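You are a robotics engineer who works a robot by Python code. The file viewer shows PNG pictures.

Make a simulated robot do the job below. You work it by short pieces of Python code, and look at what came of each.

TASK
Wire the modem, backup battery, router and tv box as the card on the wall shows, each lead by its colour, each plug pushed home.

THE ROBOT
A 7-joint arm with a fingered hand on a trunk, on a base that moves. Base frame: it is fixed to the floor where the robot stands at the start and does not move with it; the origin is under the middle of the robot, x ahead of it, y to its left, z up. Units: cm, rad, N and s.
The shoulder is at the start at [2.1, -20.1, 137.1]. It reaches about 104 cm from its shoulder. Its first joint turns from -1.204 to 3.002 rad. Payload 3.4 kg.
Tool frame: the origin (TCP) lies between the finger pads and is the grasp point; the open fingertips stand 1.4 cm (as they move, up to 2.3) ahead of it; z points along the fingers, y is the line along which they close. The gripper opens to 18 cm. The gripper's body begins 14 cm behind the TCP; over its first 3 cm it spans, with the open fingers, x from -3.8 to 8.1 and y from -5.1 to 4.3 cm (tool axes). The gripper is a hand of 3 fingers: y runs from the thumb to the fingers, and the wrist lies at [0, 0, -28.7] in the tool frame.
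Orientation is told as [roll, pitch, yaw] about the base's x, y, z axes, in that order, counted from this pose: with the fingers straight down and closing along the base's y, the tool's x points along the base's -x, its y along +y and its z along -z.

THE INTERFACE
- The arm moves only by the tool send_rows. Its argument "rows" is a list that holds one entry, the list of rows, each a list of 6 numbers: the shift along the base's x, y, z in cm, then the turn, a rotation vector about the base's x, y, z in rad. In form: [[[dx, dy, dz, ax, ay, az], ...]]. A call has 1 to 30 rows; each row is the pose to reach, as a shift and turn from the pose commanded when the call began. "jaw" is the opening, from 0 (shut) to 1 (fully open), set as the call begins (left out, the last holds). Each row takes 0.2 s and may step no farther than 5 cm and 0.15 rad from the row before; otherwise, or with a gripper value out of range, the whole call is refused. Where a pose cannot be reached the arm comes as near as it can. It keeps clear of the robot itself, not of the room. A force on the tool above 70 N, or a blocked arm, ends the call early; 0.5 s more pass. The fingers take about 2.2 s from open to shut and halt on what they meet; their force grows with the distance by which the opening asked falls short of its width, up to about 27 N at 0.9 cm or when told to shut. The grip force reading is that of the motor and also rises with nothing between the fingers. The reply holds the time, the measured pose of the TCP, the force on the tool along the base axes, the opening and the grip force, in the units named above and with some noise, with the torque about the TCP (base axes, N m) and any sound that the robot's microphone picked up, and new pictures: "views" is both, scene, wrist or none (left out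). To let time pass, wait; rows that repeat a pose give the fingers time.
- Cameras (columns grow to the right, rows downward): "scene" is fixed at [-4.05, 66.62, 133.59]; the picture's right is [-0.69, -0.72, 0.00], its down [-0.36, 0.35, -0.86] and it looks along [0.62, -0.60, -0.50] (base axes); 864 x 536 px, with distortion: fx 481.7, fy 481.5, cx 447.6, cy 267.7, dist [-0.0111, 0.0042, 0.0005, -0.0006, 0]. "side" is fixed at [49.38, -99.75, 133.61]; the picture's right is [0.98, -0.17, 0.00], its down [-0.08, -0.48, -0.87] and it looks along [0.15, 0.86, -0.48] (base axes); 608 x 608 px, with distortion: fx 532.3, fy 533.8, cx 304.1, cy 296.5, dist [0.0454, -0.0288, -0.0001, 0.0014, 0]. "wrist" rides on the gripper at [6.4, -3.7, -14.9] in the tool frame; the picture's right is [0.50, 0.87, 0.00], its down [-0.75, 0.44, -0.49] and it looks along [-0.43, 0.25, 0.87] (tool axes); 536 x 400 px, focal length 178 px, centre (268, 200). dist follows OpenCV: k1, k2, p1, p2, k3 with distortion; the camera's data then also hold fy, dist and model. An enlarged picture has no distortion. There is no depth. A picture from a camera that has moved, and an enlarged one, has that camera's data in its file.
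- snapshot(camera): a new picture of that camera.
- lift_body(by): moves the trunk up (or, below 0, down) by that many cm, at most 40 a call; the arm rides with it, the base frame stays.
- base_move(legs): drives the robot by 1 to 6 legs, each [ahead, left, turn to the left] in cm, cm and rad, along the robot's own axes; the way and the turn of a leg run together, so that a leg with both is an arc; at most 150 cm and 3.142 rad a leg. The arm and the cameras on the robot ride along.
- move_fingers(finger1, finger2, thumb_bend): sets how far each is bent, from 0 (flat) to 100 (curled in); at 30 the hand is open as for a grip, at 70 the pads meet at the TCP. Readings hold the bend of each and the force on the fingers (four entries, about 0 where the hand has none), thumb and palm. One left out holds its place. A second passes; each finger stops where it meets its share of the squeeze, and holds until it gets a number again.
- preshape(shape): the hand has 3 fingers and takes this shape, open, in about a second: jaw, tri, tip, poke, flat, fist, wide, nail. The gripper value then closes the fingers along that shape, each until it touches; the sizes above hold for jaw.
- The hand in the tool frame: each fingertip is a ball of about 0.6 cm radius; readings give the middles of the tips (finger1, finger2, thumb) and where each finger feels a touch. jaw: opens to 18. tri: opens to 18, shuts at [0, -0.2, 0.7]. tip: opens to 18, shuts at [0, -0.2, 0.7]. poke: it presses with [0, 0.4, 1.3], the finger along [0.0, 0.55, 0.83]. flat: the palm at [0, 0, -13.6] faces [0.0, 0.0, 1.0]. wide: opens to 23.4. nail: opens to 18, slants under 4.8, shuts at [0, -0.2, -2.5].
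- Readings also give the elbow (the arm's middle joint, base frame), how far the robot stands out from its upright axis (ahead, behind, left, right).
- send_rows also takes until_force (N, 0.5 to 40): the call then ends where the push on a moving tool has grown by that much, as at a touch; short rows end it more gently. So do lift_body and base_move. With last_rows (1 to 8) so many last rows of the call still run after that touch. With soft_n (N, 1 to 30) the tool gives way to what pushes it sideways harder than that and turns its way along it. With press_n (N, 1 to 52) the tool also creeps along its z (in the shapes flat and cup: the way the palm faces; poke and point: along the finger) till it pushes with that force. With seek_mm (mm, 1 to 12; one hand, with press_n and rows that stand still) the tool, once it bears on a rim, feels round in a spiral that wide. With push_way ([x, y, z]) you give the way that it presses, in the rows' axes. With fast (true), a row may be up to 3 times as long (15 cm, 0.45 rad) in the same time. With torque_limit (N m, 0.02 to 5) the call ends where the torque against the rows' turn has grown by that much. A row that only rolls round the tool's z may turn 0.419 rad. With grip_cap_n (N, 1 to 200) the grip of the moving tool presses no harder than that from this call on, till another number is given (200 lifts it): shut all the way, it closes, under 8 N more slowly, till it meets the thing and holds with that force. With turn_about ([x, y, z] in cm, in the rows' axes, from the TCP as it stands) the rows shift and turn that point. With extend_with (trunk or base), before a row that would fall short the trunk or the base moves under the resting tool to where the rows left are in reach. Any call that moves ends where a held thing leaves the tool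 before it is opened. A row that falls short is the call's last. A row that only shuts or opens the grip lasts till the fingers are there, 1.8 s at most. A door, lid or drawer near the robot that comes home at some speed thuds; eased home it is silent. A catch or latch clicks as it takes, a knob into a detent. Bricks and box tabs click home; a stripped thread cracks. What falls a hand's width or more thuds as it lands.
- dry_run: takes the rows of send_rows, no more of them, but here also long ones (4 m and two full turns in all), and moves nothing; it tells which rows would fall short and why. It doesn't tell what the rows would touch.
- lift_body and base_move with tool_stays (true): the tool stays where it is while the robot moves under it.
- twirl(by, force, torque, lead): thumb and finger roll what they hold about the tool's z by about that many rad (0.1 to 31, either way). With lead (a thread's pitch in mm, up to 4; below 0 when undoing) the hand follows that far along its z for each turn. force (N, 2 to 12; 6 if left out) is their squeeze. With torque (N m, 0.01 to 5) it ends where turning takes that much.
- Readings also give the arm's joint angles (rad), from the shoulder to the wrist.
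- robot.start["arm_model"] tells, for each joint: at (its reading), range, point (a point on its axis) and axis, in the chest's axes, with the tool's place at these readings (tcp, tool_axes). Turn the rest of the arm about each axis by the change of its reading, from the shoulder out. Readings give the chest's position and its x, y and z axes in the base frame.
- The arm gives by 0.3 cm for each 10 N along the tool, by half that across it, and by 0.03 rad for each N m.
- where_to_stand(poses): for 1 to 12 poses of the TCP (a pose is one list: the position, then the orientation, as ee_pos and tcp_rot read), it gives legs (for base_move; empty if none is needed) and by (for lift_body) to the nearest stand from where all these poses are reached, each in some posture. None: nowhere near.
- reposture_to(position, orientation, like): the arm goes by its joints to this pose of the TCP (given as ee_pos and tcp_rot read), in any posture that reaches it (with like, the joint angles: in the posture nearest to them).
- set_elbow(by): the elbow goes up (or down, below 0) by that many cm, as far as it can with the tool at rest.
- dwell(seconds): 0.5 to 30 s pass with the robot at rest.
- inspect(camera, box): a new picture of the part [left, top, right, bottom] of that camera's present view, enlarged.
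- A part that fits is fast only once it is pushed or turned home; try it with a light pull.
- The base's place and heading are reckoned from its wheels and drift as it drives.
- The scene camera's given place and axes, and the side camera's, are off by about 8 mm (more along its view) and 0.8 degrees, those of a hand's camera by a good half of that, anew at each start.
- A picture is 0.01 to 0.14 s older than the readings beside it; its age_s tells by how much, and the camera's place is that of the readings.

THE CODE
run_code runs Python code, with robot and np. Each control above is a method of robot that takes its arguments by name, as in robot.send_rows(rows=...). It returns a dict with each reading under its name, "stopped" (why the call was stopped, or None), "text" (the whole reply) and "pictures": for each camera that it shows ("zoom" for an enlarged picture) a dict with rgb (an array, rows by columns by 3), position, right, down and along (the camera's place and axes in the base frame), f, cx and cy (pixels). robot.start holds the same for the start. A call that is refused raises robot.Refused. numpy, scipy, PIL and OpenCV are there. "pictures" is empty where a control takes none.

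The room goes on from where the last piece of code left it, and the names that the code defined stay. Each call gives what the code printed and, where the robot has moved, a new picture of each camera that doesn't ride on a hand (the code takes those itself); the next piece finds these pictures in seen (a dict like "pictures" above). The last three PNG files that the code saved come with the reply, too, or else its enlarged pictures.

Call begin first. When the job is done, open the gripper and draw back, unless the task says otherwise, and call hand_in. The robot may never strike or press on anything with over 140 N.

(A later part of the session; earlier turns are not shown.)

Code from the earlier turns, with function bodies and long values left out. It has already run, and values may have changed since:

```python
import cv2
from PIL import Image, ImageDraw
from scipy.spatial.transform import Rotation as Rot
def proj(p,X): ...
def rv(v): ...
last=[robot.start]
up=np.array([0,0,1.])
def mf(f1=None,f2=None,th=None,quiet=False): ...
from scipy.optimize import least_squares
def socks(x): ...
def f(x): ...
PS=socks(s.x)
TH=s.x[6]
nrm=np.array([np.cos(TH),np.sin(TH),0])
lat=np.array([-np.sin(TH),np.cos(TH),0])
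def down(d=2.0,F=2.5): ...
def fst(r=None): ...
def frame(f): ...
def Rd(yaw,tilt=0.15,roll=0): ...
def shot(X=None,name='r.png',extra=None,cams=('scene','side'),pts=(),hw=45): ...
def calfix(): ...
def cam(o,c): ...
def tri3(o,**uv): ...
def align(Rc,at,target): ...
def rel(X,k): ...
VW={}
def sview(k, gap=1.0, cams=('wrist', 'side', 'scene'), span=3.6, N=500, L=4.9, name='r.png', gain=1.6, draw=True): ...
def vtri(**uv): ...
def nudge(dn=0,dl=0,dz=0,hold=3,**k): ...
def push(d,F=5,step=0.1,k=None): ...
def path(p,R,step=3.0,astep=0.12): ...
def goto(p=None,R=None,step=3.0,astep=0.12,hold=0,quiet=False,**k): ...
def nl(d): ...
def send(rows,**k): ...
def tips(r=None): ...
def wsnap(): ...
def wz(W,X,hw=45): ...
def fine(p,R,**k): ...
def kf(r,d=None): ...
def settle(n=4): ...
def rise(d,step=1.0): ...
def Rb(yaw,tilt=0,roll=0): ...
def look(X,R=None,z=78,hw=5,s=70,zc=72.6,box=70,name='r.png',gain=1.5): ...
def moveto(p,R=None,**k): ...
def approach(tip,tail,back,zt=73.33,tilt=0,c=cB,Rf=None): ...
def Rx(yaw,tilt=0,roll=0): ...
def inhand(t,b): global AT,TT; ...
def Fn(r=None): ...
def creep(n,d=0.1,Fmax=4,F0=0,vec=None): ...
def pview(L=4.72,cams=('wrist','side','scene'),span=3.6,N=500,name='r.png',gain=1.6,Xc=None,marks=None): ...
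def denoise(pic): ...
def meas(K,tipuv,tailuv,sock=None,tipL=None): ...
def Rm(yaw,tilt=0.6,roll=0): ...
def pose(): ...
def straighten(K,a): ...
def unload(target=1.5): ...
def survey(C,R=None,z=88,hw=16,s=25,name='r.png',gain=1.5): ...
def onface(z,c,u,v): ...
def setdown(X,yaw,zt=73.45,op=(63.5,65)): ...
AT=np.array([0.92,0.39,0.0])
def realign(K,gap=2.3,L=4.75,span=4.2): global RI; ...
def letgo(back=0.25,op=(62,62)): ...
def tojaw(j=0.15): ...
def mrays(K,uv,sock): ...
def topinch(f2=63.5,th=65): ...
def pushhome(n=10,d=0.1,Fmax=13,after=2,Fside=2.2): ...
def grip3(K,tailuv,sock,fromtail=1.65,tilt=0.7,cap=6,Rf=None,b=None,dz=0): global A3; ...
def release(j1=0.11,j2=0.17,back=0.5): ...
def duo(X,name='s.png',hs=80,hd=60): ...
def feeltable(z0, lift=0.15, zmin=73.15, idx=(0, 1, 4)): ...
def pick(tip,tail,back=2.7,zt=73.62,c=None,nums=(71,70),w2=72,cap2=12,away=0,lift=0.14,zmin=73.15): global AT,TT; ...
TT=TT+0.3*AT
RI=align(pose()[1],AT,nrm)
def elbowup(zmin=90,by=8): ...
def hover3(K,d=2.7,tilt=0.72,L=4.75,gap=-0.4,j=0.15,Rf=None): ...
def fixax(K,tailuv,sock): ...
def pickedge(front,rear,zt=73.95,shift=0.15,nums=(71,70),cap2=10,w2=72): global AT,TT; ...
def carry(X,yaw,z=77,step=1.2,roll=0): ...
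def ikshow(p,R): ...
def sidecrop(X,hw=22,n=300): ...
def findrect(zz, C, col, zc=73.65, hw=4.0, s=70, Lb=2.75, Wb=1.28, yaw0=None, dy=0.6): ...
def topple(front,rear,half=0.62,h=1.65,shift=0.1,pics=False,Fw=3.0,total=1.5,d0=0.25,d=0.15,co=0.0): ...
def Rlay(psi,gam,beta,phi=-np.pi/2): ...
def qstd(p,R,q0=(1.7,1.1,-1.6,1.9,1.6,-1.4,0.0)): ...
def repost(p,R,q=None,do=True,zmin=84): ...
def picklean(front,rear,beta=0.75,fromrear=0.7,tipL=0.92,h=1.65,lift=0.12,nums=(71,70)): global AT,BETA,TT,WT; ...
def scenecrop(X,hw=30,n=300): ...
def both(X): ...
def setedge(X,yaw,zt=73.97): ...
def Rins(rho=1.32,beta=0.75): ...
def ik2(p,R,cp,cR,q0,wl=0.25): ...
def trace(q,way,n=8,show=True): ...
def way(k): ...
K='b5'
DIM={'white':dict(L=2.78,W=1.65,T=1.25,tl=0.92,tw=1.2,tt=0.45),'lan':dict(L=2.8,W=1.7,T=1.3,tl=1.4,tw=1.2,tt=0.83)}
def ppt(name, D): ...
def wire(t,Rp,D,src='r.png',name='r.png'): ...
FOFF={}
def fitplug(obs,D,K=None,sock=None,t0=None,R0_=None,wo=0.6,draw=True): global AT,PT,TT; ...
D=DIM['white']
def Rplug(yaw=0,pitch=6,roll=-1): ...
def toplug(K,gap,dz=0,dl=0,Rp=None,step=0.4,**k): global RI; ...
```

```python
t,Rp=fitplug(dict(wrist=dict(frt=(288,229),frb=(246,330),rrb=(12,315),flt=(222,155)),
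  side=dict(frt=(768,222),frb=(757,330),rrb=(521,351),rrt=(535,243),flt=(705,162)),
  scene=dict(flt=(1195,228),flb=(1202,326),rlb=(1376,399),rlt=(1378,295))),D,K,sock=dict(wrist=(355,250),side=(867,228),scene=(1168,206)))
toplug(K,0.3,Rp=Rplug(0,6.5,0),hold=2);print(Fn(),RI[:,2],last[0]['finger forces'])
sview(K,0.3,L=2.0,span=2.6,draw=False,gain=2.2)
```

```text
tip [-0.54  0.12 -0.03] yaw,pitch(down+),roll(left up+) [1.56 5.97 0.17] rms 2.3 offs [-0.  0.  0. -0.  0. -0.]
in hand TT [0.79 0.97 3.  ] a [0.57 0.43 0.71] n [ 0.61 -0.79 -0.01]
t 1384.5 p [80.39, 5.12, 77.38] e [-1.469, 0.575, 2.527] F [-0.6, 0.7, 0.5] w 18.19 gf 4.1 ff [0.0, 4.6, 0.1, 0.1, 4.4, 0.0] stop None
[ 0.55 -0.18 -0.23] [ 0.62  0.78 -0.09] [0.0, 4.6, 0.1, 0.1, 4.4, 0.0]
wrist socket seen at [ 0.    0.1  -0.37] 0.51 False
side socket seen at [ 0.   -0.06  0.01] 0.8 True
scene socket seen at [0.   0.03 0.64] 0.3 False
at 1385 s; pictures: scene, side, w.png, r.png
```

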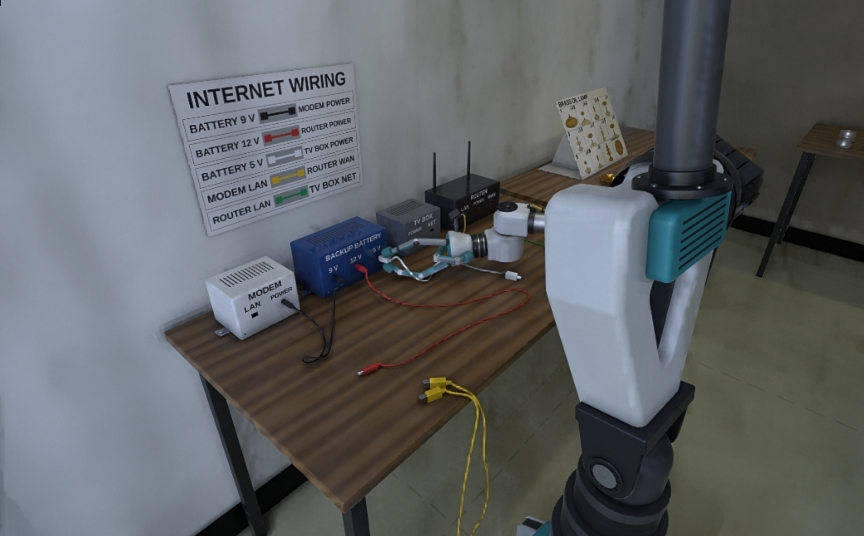

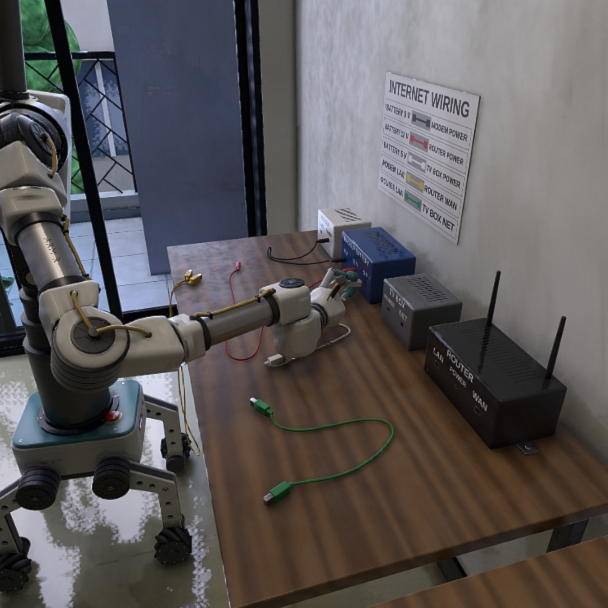

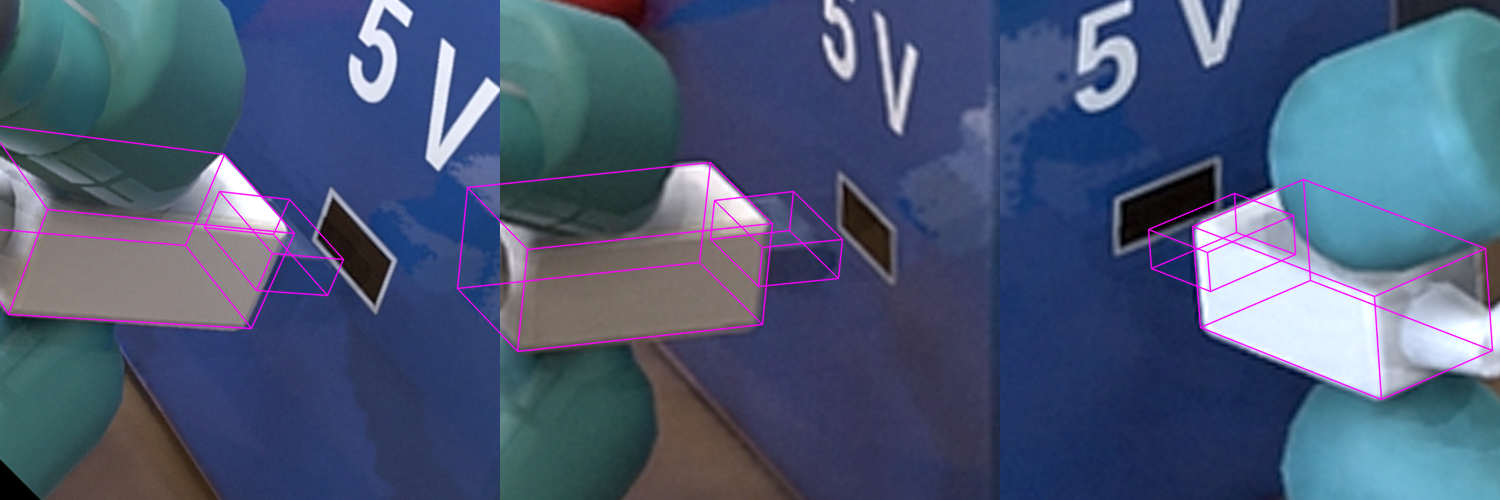

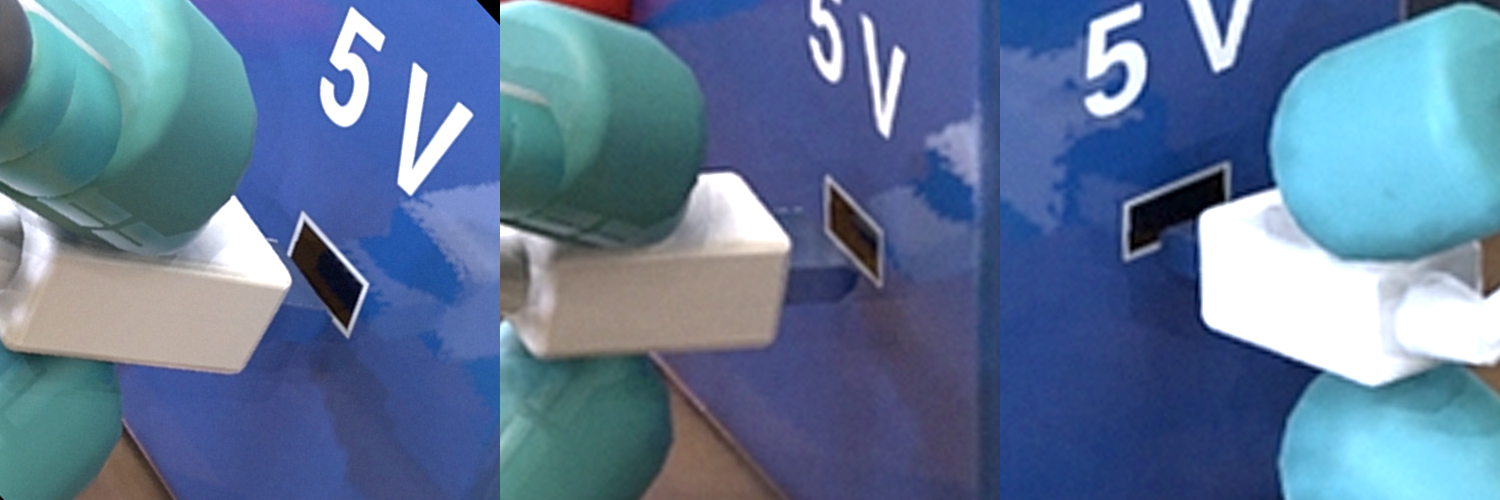

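```python
t,Rp=fitplug(dict(wrist=dict(frt=(292,282),frb=(240,374),rrb=(8,347),flt=(235,197)),
  side=dict(frt=(791,240),frb=(778,346),rrb=(541,361),rrt=(555,252),flt=(735,173)),
  scene=dict(flt=(1199,213),flb=(1203,320),rlb=(1378,388),rlt=(1380,272))),D,K,sock=dict(wrist=(327,274),side=(853,231),scene=(1177,211)))
toplug(K,0.25,Rp=Rplug(0,7.5,0),hold=2,step=0.2);print(Fn(),RI[:,2],last[0]['finger forces'])
sview(K,0.3,L=2.0,span=2.6,draw=False,gain=2.0)
```

```text
tip [-0.23 -0.11 -0.16] yaw,pitch(down+),roll(left up+) [0.52 8.33 4.66] rms 3.7 offs [-1.  0.  1. -0.  0. -0.]
in hand TT [0.79 1.2  2.99] a [0.54 0.45 0.71] n [ 0.67 -0.74 -0.04]
t 1386.1 p [80.47, 5.42, 77.62] e [-1.403, 0.639, 2.565] F [-1.0, 0.7, 0.2] w 18.19 gf 4.5 ff [0.0, 4.6, 0.0, 0.0, 4.5, 0.0] stop None
[ 0.17  0.02 -0.48] [ 0.62  0.77 -0.13] [0.0, 4.6, 0.0, 0.0, 4.5, 0.0]
wrist socket seen at [ 0.    0.09 -0.41] 0.51 False
side socket seen at [ 0.   -0.07  0.01] 0.67 False
scene socket seen at [-0.    0.03  0.01] 0.2 False
at 1387 s; pictures: scene, side, w.png, r.png
```

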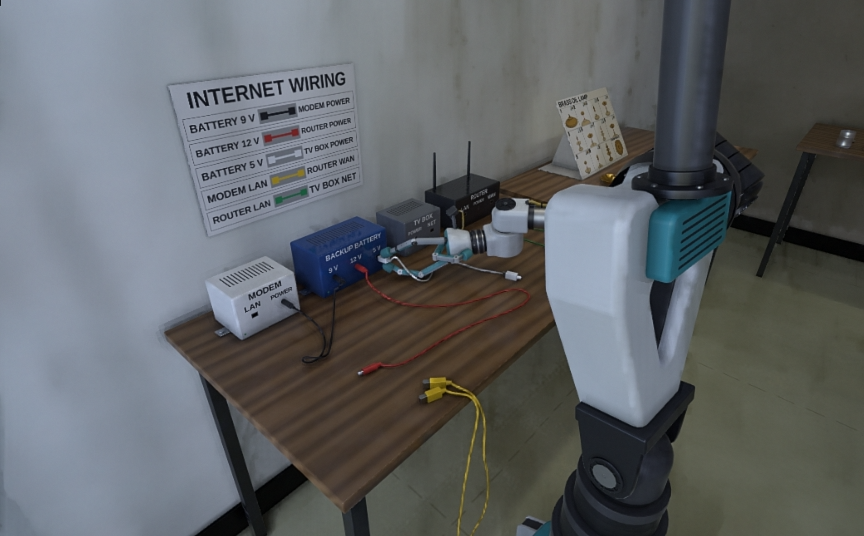

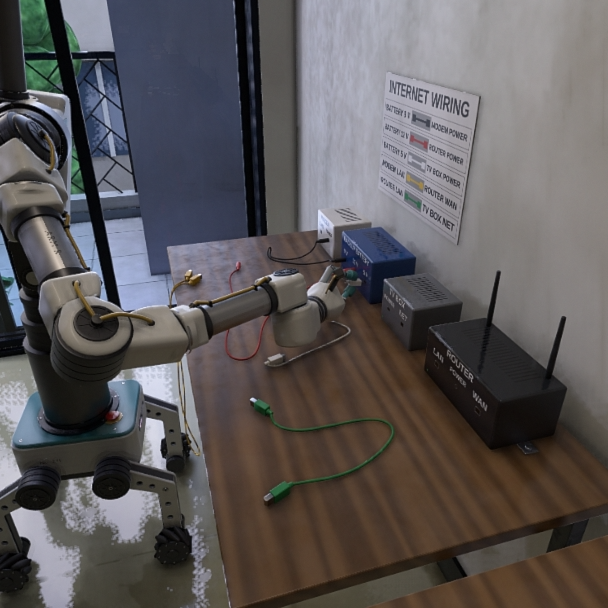

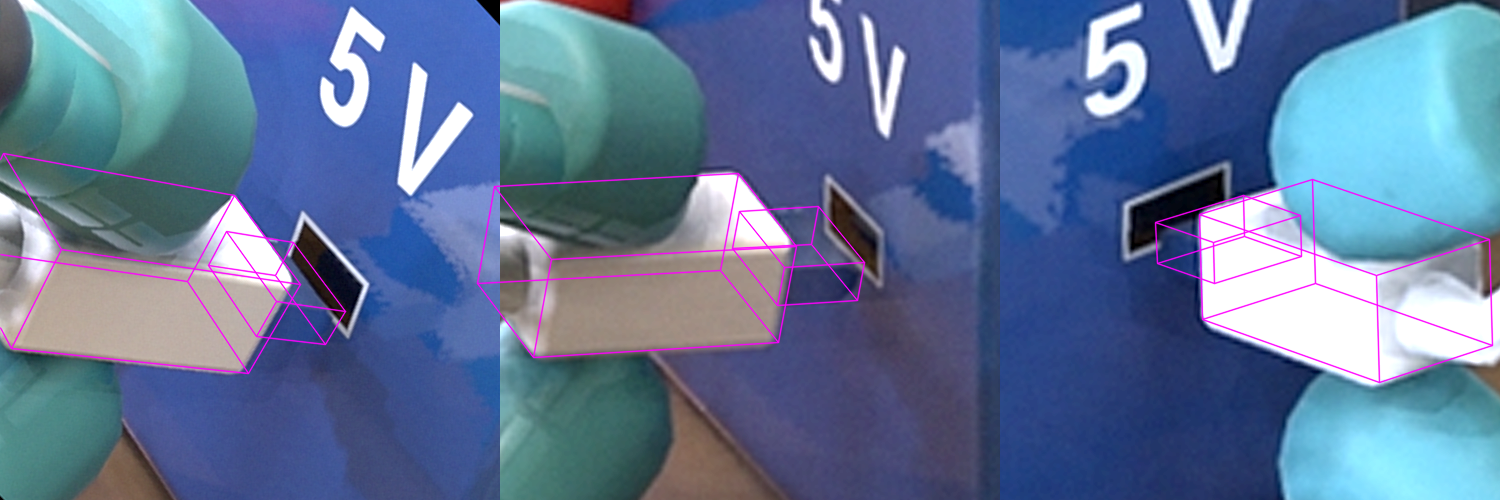

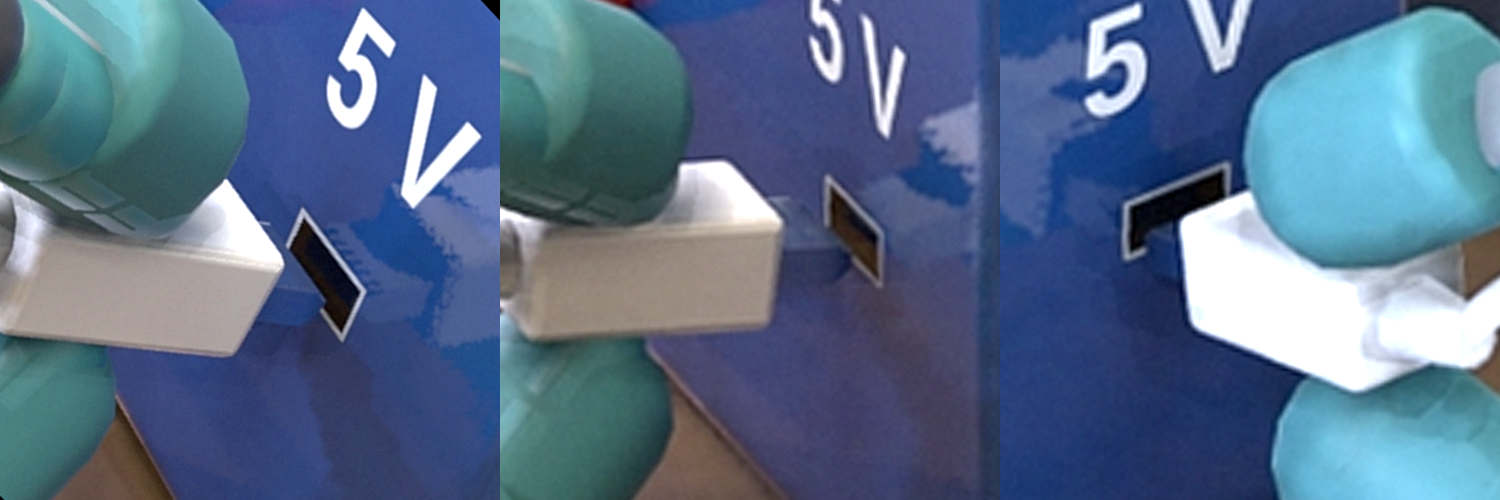

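```python
t,Rp=fitplug(dict(wrist=dict(frt=(283,263),frb=(236,357),rrb=(2,333),flt=(226,180)),
  side=dict(frt=(783,222),frb=(771,327),rrb=(528,342),rrt=(540,232),flt=(725,160)),
  scene=dict(flt=(1179,216),flb=(1188,322),rlb=(1358,392))),D,K,sock=dict(wrist=(325,272),side=(853,231),scene=(1177,211)))
d=rel(t,K);nudge(0,-d[1],-d[2])
r=creep(12,0.1,Fmax=3.8)
sview(K,0.3,L=2.0,span=2.6,draw=False,gain=2.0)
```

```text
tip [-0.21  0.05 -0.06] yaw,pitch(down+),roll(left up+) [-1.51  6.78  0.03] rms 2.7 offs [-1.  1.  0. -0. -0. -0.]
in hand TT [0.74 1.24 3.05] a [0.56 0.45 0.69] n [ 0.67 -0.74 -0.05]
t 1387.5 p [80.49, 5.37, 77.67] e [-1.403, 0.639, 2.565] F [0.2, 0.4, 0.1] w 18.19 gf 4.8 ff [0.1, 4.7, 0.1, 0.0, 4.4, 0.0] stop None
0.1 F [ 0.01 -0.35  0.03] [[-1.54, 1.0, 0.77], [-0.01, -0.54, 0.75]] [0.0, 4.6, 4.5]  
0.2 F [ 0.13 -0.27  0.02] [[-1.54, 1.0, 0.77], [-0.01, -0.54, 0.75]] [0.0, 4.5, 4.8]  
0.3 F [-0.38 -0.39  0.49] [[-1.54, 1.0, 0.77], [-0.01, -0.54, 0.75]] [0.1, 4.6, 4.7]  
0.4 F [-0.73 -0.19  0.83] [[-1.54, 1.0, 0.77], [-0.01, -0.54, 0.75]] [0.0, 4.3, 4.7]  
0.5 F [-1.94  0.05  0.32] [[-1.54, 1.0, 0.77], [-0.01, -0.54, 0.75]] [0.1, 4.4, 4.9]  
0.6 F [-1.92 -0.41  0.48] [[-1.54, 1.0, 0.77], [-0.01, -0.54, 0.75]] [0.1, 4.4, 4.8]  
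0.7 F [-2.86  0.04  0.88] [[-1.54, 1.0, 0.77], [-0.01, -0.54, 0.75]] [0.0, 4.4, 4.9]  
0.8 F [-3.97 -0.33  0.87] [[-1.64, 1.04, 0.83], [-0.01, -0.54, 0.75]] [0.0, 4.6, 4.8]  
wrist socket seen at [0.  0.5 0.3] 0.24 False
side socket seen at [-0.   -0.32  0.65] 0.28 False
scene socket seen at [0.   0.15 0.61] 0.26 False
at 1394 s; pictures: scene, side, w.png, r.png
```

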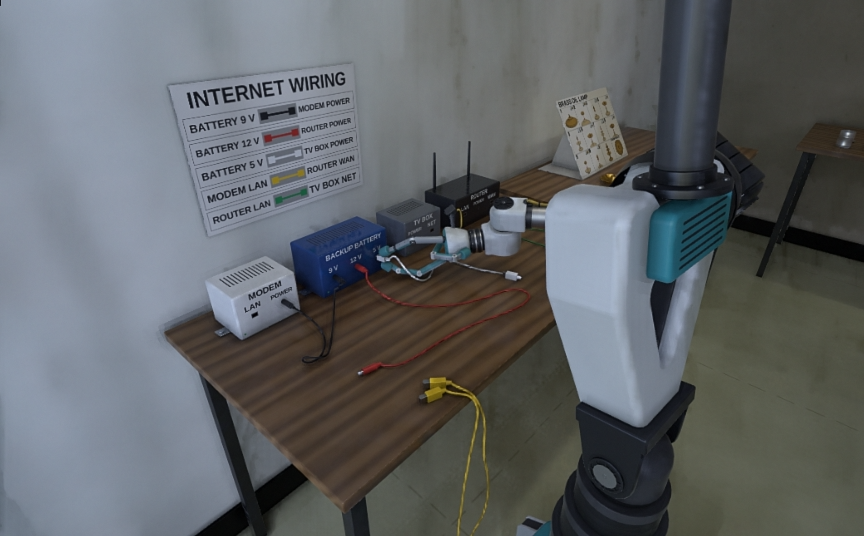

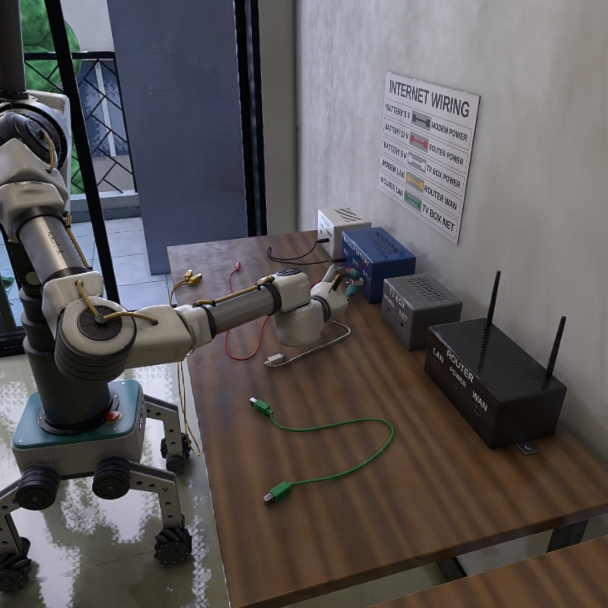

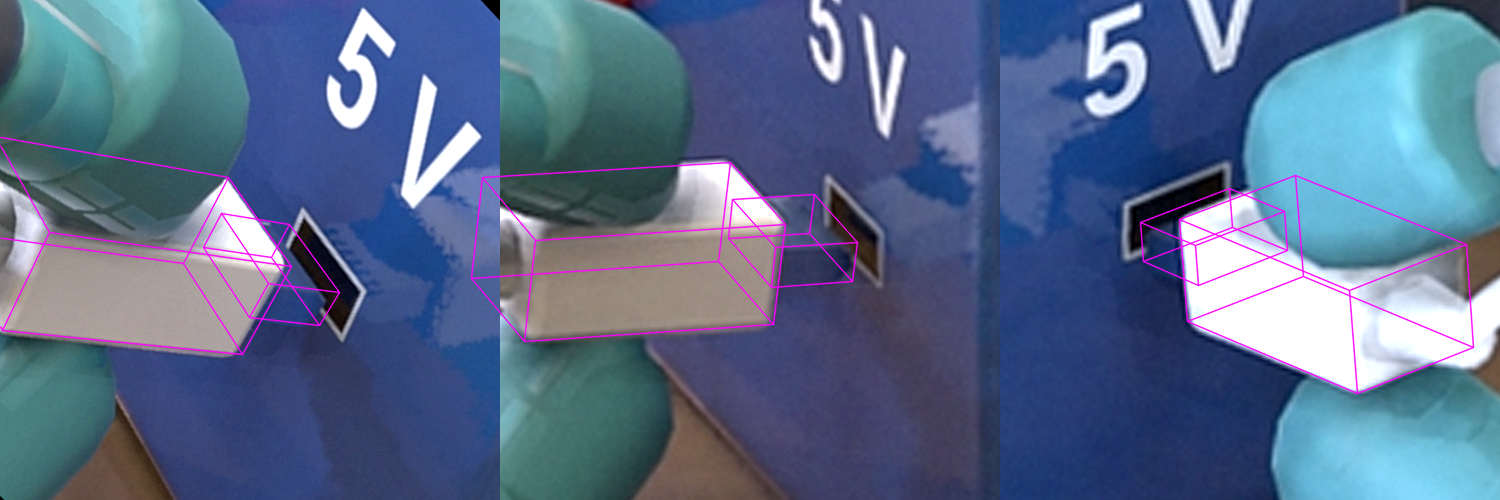

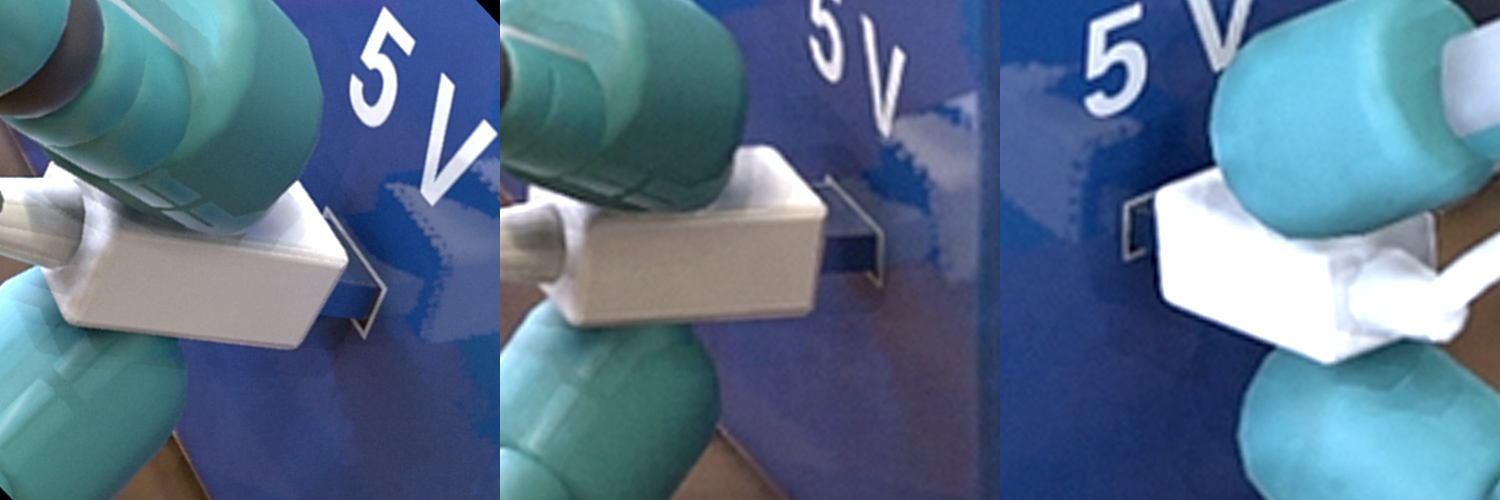

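```python
def pivot(K,dpitch=0,dyaw=0,droll=0):
    Rc=rv(np.radians(dpitch)*lat+np.radians(dyaw)*up+np.radians(droll)*nrm);p,R=pose()
    return moveto(PS[K]+Rc@(p-PS[K]),Rc@R,step=0.1,astep=0.02,hold=2)
pivot(K,dpitch=-2.0,dyaw=1);print(Fn());fst()
send([[0]*6]*2,grip_cap_n=20);mf(None,72,None,quiet=True);fst()
mf(None,73.5,71,quiet=True);send([[0]*6]*3);fst();print(Fn())
mf(None,75,72,quiet=True);send([[0]*6]*3);fst();print(Fn())
sview(K,0.3,L=2.0,span=2.6,draw=False,gain=1.8)
```

```text
t 1394.6 p [81.11, 5.3, 77.49] e [-1.426, 0.663, 2.567] F [-3.7, 0.1, 1.3] w 18.2 gf 5.0 ff [0.1, 4.6, 0.0, 0.1, 4.8, 0.0] stop None
[-4.16 -0.33  1.13]
   [100.0, 65.0, 70.0] [[-2.81, -1.28, -18.69], [-1.58, 0.89, 0.83], [-0.01, -0.54, 0.75]] [0.1, 4.6, 0.0, 0.1, 4.8, 0.0] [None, [-1.35, 0.6, 0.82], [-0.25, -0.15, 0.84]] F [-3.7, 0.1, 1.3] [81.11, 5.3, 77.49]
   [100.0, 65.0, 70.0] [[-2.81, -1.28, -18.69], [-1.42, 0.88, 0.78], [-0.02, -0.65, 0.73]] [0.0, 7.6, 0.0, 0.1, 7.3, 0.0] [None, [-1.08, 0.57, 0.84], [-0.33, -0.26, 0.75]] F [-3.6, 0.1, 0.5] [81.19, 5.55, 77.47]
   [100.0, 65.0, 71.0] [[-2.81, -1.28, -18.69], [-1.41, 1.08, 0.77], [0.02, -0.36, 0.67]] [0.0, 9.8, 0.0, 0.1, 10.3, 0.1] [None, [-1.14, 0.86, 0.69], [-0.29, 0.07, 0.6]] F [-3.8, 0.1, 0.6] [81.17, 5.55, 77.5]
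[-4.83 -0.14  1.06]
   [100.0, 64.0, 72.0] [[-2.81, -1.28, -18.69], [-1.48, 1.08, 0.84], [-0.01, -0.22, 0.45]] [0.0, 9.5, 0.0, 0.0, 10.1, 0.1] [None, [-1.14, 0.86, 0.83], [-0.33, 0.05, 0.59]] F [-3.5, -0.3, 1.0] [81.19, 5.57, 77.51]
[-4.02  0.58  1.04]
wrist socket seen at [0.   0.45 0.19] 0.21 False
side socket seen at [-0.   -0.44  0.65] 0.24 False
scene socket seen at [ 0.   -0.17  0.5 ] 0.15 False
at 1400 s; pictures: scene, side, r.png
```

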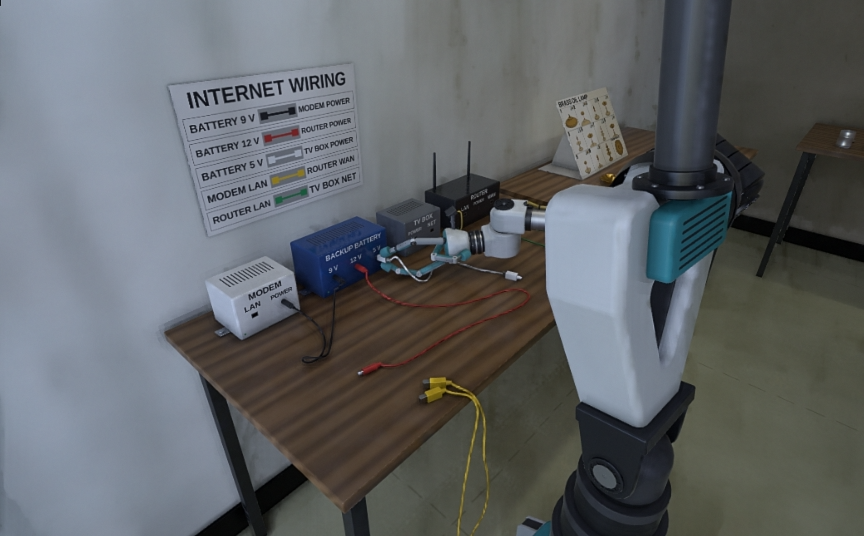

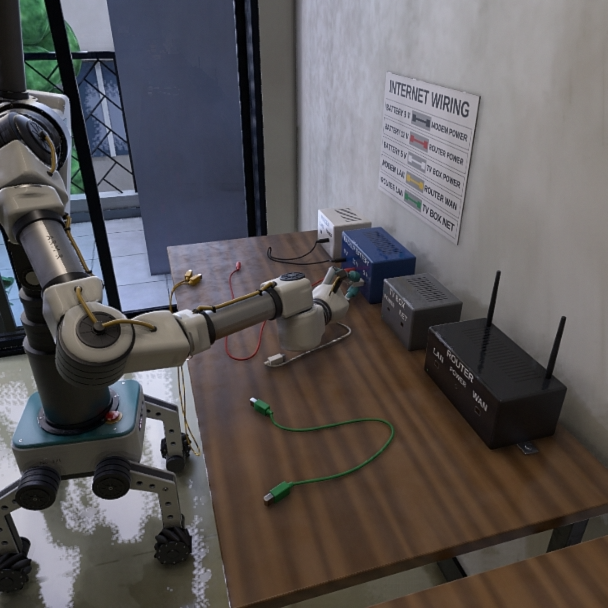

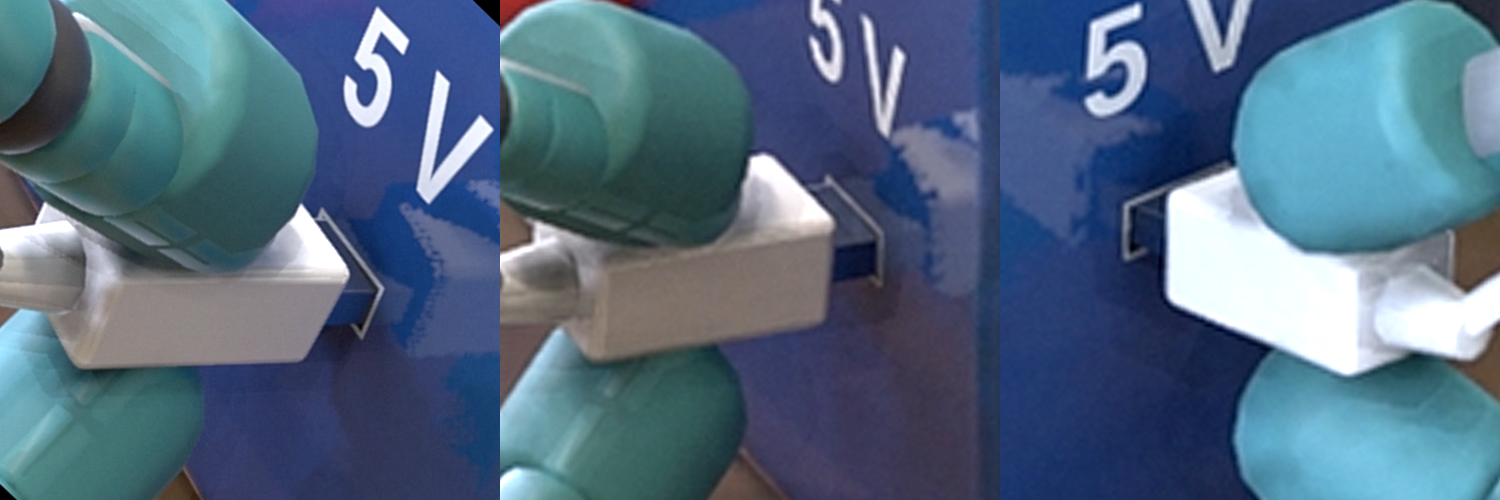

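```python
t,Rp=fitplug(dict(wrist=dict(frt=(349,272),frb=(303,362),rrb=(76,368),rrt=(120,280),flt=(303,203)),
  side=dict(frt=(835,226),frb=(827,322),rrb=(594,362),rrt=(606,265),flt=(770,155)),
  scene=dict(flt=(1167,192),flb=(1168,300),rlb=(1349,376))),D,K,sock=dict(wrist=(342,274),side=(853,231),scene=(1177,211)))
e=Rot.from_matrix(rv([0,0,-TH])@Rp).as_euler('ZYX',degrees=True)
pivot(K,dyaw=-0.8*e[0]);print(Fn())
sn=pushhome(n=12,Fmax=9.5,after=1,Fside=3)
sview(K,0.3,L=2.0,span=2.6,draw=False,gain=1.8)
```

```text
tip [0.31 0.   0.01] yaw,pitch(down+),roll(left up+) [3.21 3.12 4.5 ] rms 5.4 offs [-0.  0.  1. -0.  0.  0.]
in hand TT [0.57 1.11 2.84] a [0.55 0.39 0.74] n [ 0.69 -0.72 -0.13]
t 1401.4 p [81.08, 5.44, 77.42] e [-1.429, 0.658, 2.527] F [-3.9, 0.4, 1.8] w 17.98 gf 9.8 ff [0.0, 9.5, 0.1, 0.0, 10.3, 0.0] stop None
[-4.17  0.6   1.23]
0.1 F [-5.55 -0.36  1.18] [[-1.55, 1.12, 0.82], [-0.01, -0.22, 0.45]] [0.0, 9.6, 10.5]  
0.2 F [-5.43 -0.28  1.67] [[-1.55, 1.12, 0.82], [-0.01, -0.22, 0.45]] [0.1, 9.4, 10.5]  
0.3 F [-8.74 -0.65  0.86] [[-1.55, 1.12, 0.82], [-0.01, -0.22, 0.45]] [0.0, 9.4, 10.6]  
0.4 F [-9.   -0.67  1.64] [[-1.55, 1.12, 0.82], [-0.01, -0.22, 0.45]] [0.0, 9.3, 10.6]  
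0.5 F [-11.03  -0.87   2.45] [[-1.6, 1.17, 0.89], [-0.01, -0.22, 0.45]] [0.0, 9.4, 10.8]  
wrist socket seen at [-0.    0.04  0.53] 0.2 False
side socket seen at [ 0.   -0.09  0.66] 0.33 False
scene socket seen at [0.   0.04 0.48] 0.15 False
at 1405 s; pictures: scene, side, w.png, r.png
```

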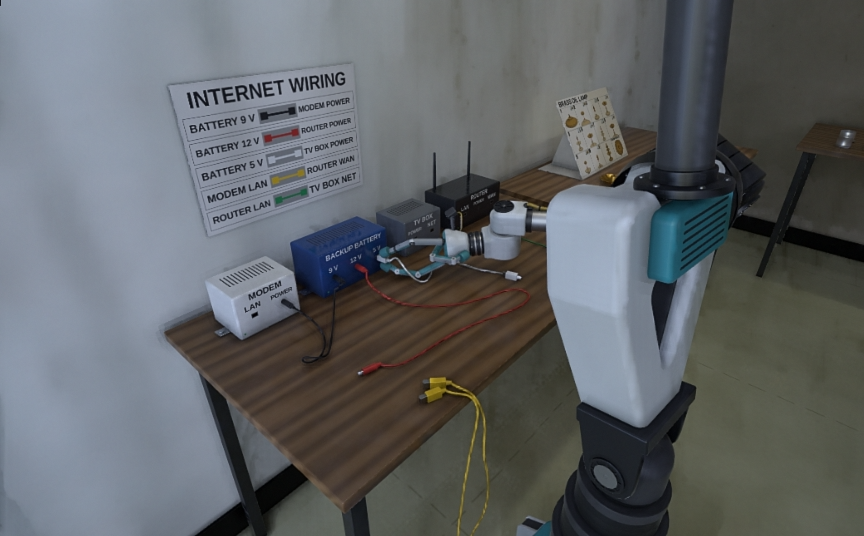

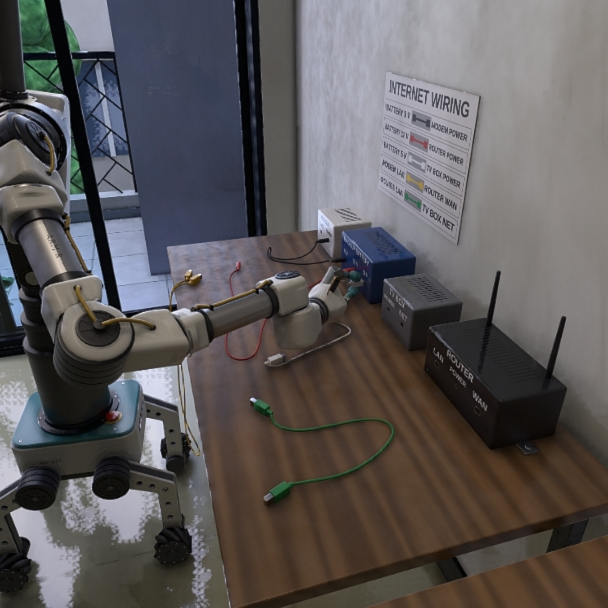

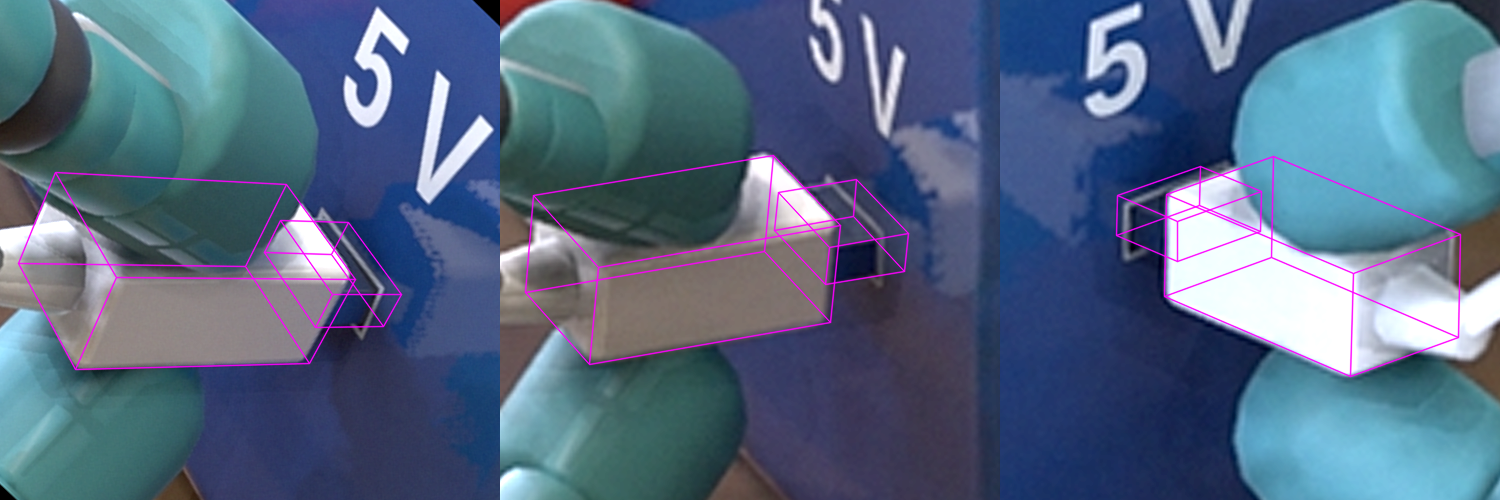

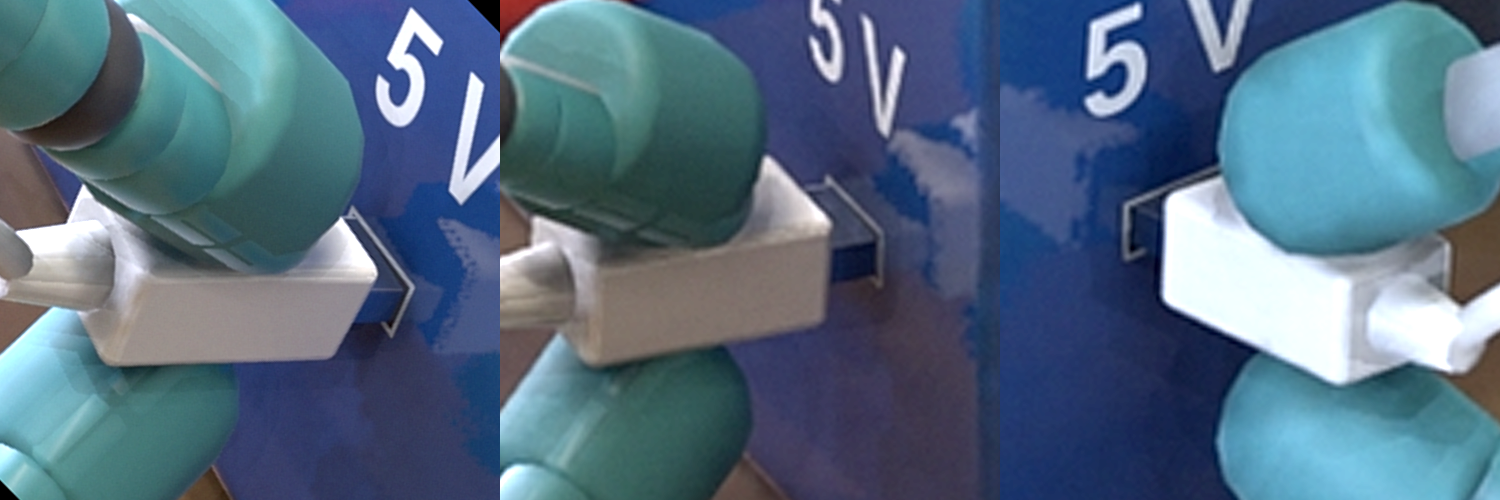

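```python
send([list(np.r_[-0.25*nrm,0,0,0])]*2+[list(np.r_[-0.5*nrm,0,0,0])]*3);print(Fn())
pivot(K,droll=-5.5);print(Fn());fst()
sview(K,0.3,L=2.0,span=2.6,draw=False,gain=1.8)
```

```text
[-2.78  0.41  1.48]
t 1408.1 p [81.16, 5.54, 77.55] e [-1.335, 0.726, 2.583] F [-2.9, 0.3, 1.2] w 17.93 gf 10.1 ff [0.0, 9.6, 0.0, 0.0, 10.4, 0.0] stop None
[-1.75  0.79  0.64]
   [100.0, 64.0, 73.0] [[-2.81, -1.28, -18.69], [-1.67, 1.17, 0.86], [0.06, -0.11, 0.46]] [0.0, 9.6, 0.0, 0.0, 10.4, 0.0] [None, [-1.32, 1.01, 0.77], [-0.28, 0.1, 0.65]] F [-2.9, 0.3, 1.2] [81.16, 5.54, 77.55]
wrist socket seen at [-0.    0.43  0.04] 0.18 False
side socket seen at [-0.   -0.06  0.65] 0.4 False
scene socket seen at [-0.   -0.06  0.44] 0.13 False
at 1409 s; pictures: scene, side, r.png
```

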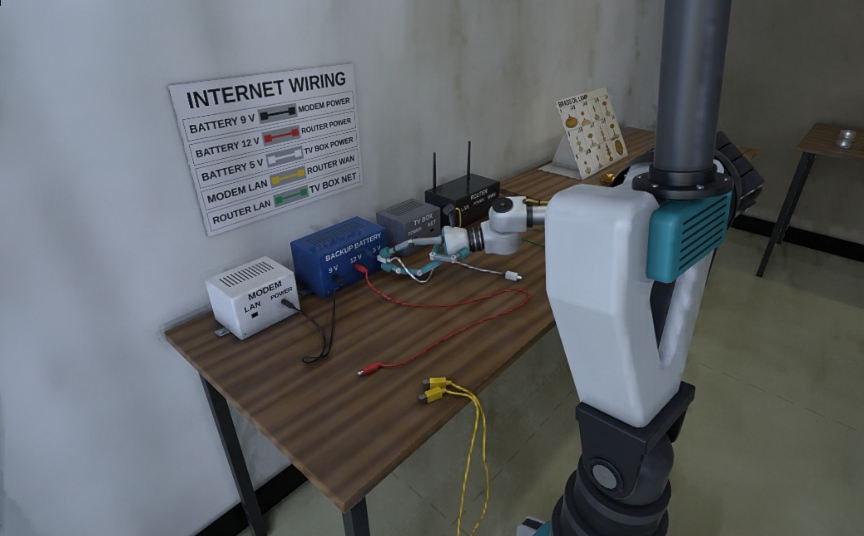

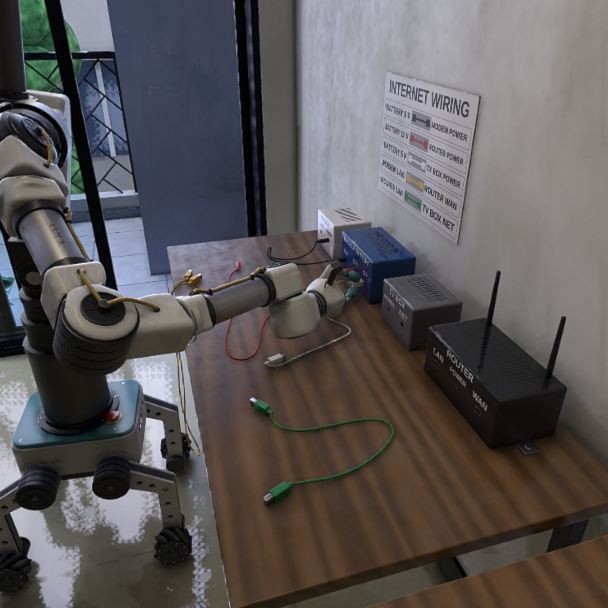

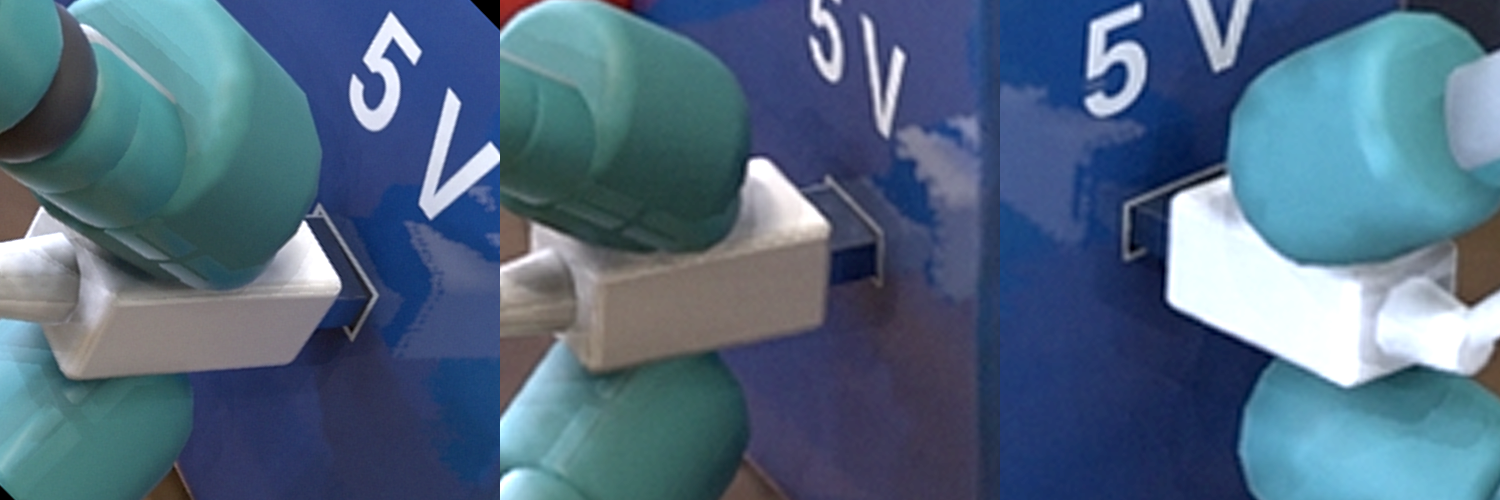

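```python
t,Rp=fitplug(dict(wrist=dict(frt=(341,289),frb=(291,365),rrb=(66,379),rrt=(112,307),flt=(306,221)),
  side=dict(frt=(830,226),frb=(825,325),rrb=(590,372),rrt=(600,274),flt=(765,157)),
  scene=dict(flt=(1169,197),flb=(1168,303),rlb=(1349,388),rlt=(1353,283))),D,K,sock=dict(wrist=(335,272),side=(853,231),scene=(1177,211)))
print(last[0]['wrist_torque'],pose()[1][:,2])
```

```text
tip [ 0.27 -0.    0.01] yaw,pitch(down+),roll(left up+) [2.97 1.22 4.66] rms 8.5 offs [-0.  0.  0. -1.  0.  0.]
in hand TT [0.58 1.12 2.83] a [0.55 0.35 0.76] n [ 0.71 -0.67 -0.21]
[0.01, 0.02, 0.05] [ 0.65  0.74 -0.17]
at 1409 s; pictures: w.png
```

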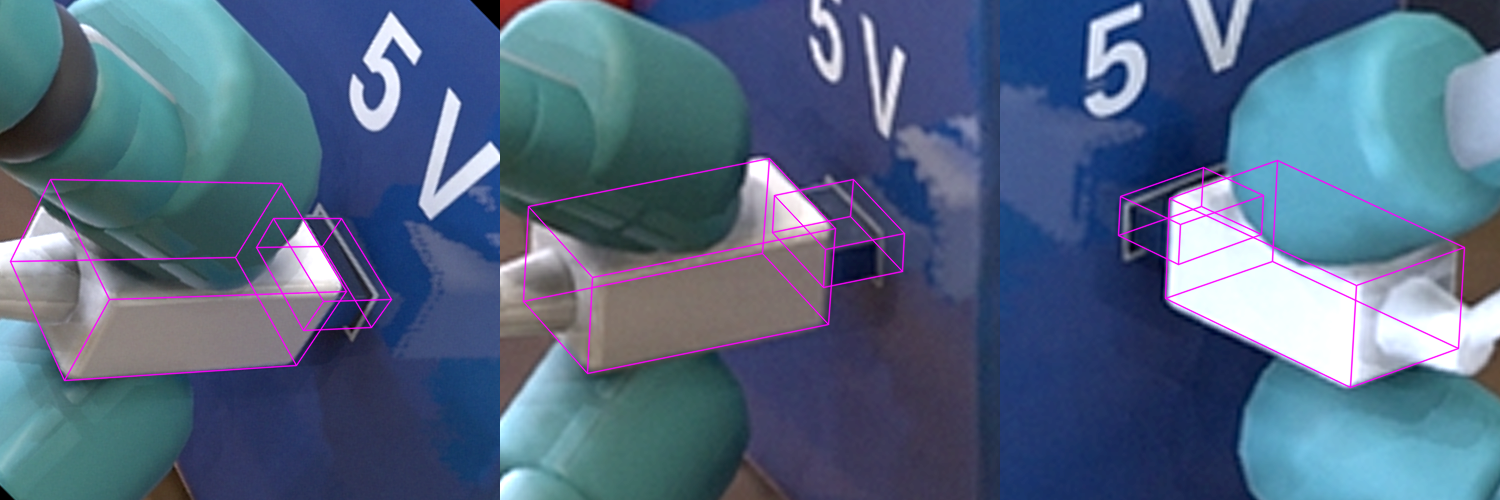

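```python
send([list(np.r_[0.2*nrm,0,0,0])]*3);print(Fn())
ims=[]
for i in range(6):
    Rc=rv(np.radians(-1.5)*nrm);p,R=pose();dp=PS[K]+Rc@(p-PS[K])-p
    r=send([list(map(float,np.r_[dp,np.radians(-1.5)*nrm]))]*4);print(Fn(),r['wrist_torque'],r['fingertips'][1:],[l for l in r['text'].split('\n') if 'heard' in l])
    if i%2==1: ims.append(np.vstack([sidecrop(PS[K]-1.2*nrm,10,400),scenecrop(PS[K]-1.2*nrm,11,400)]))
Image.fromarray(np.hstack(ims)).save('a.png')
```

```text
[-4.64  0.36  1.78]
[-4.99  0.15  1.59] [-0.01, 0.01, 0.01] [[-1.67, 1.17, 0.86], [0.06, -0.11, 0.46]] []
[-5.21  0.33  1.81] [0.02, 0.0, 0.02] [[-1.67, 1.17, 0.86], [0.06, -0.11, 0.46]] []
[-4.65  0.05  1.49] [-0.01, 0.0, 0.03] [[-1.67, 1.17, 0.86], [0.06, -0.11, 0.46]] []
[-4.76  0.41  1.48] [0.03, -0.01, 0.04] [[-1.67, 1.17, 0.86], [0.06, -0.11, 0.46]] []
[-4.83 -0.04  1.59] [0.0, 0.04, 0.05] [[-1.67, 1.17, 0.86], [0.06, -0.11, 0.46]] []
[-4.15  0.23  1.52] [0.03, 0.0, 0.02] [[-1.67, 1.17, 0.86], [0.06, -0.11, 0.46]] []
at 1415 s; pictures: scene, side, a.png
```

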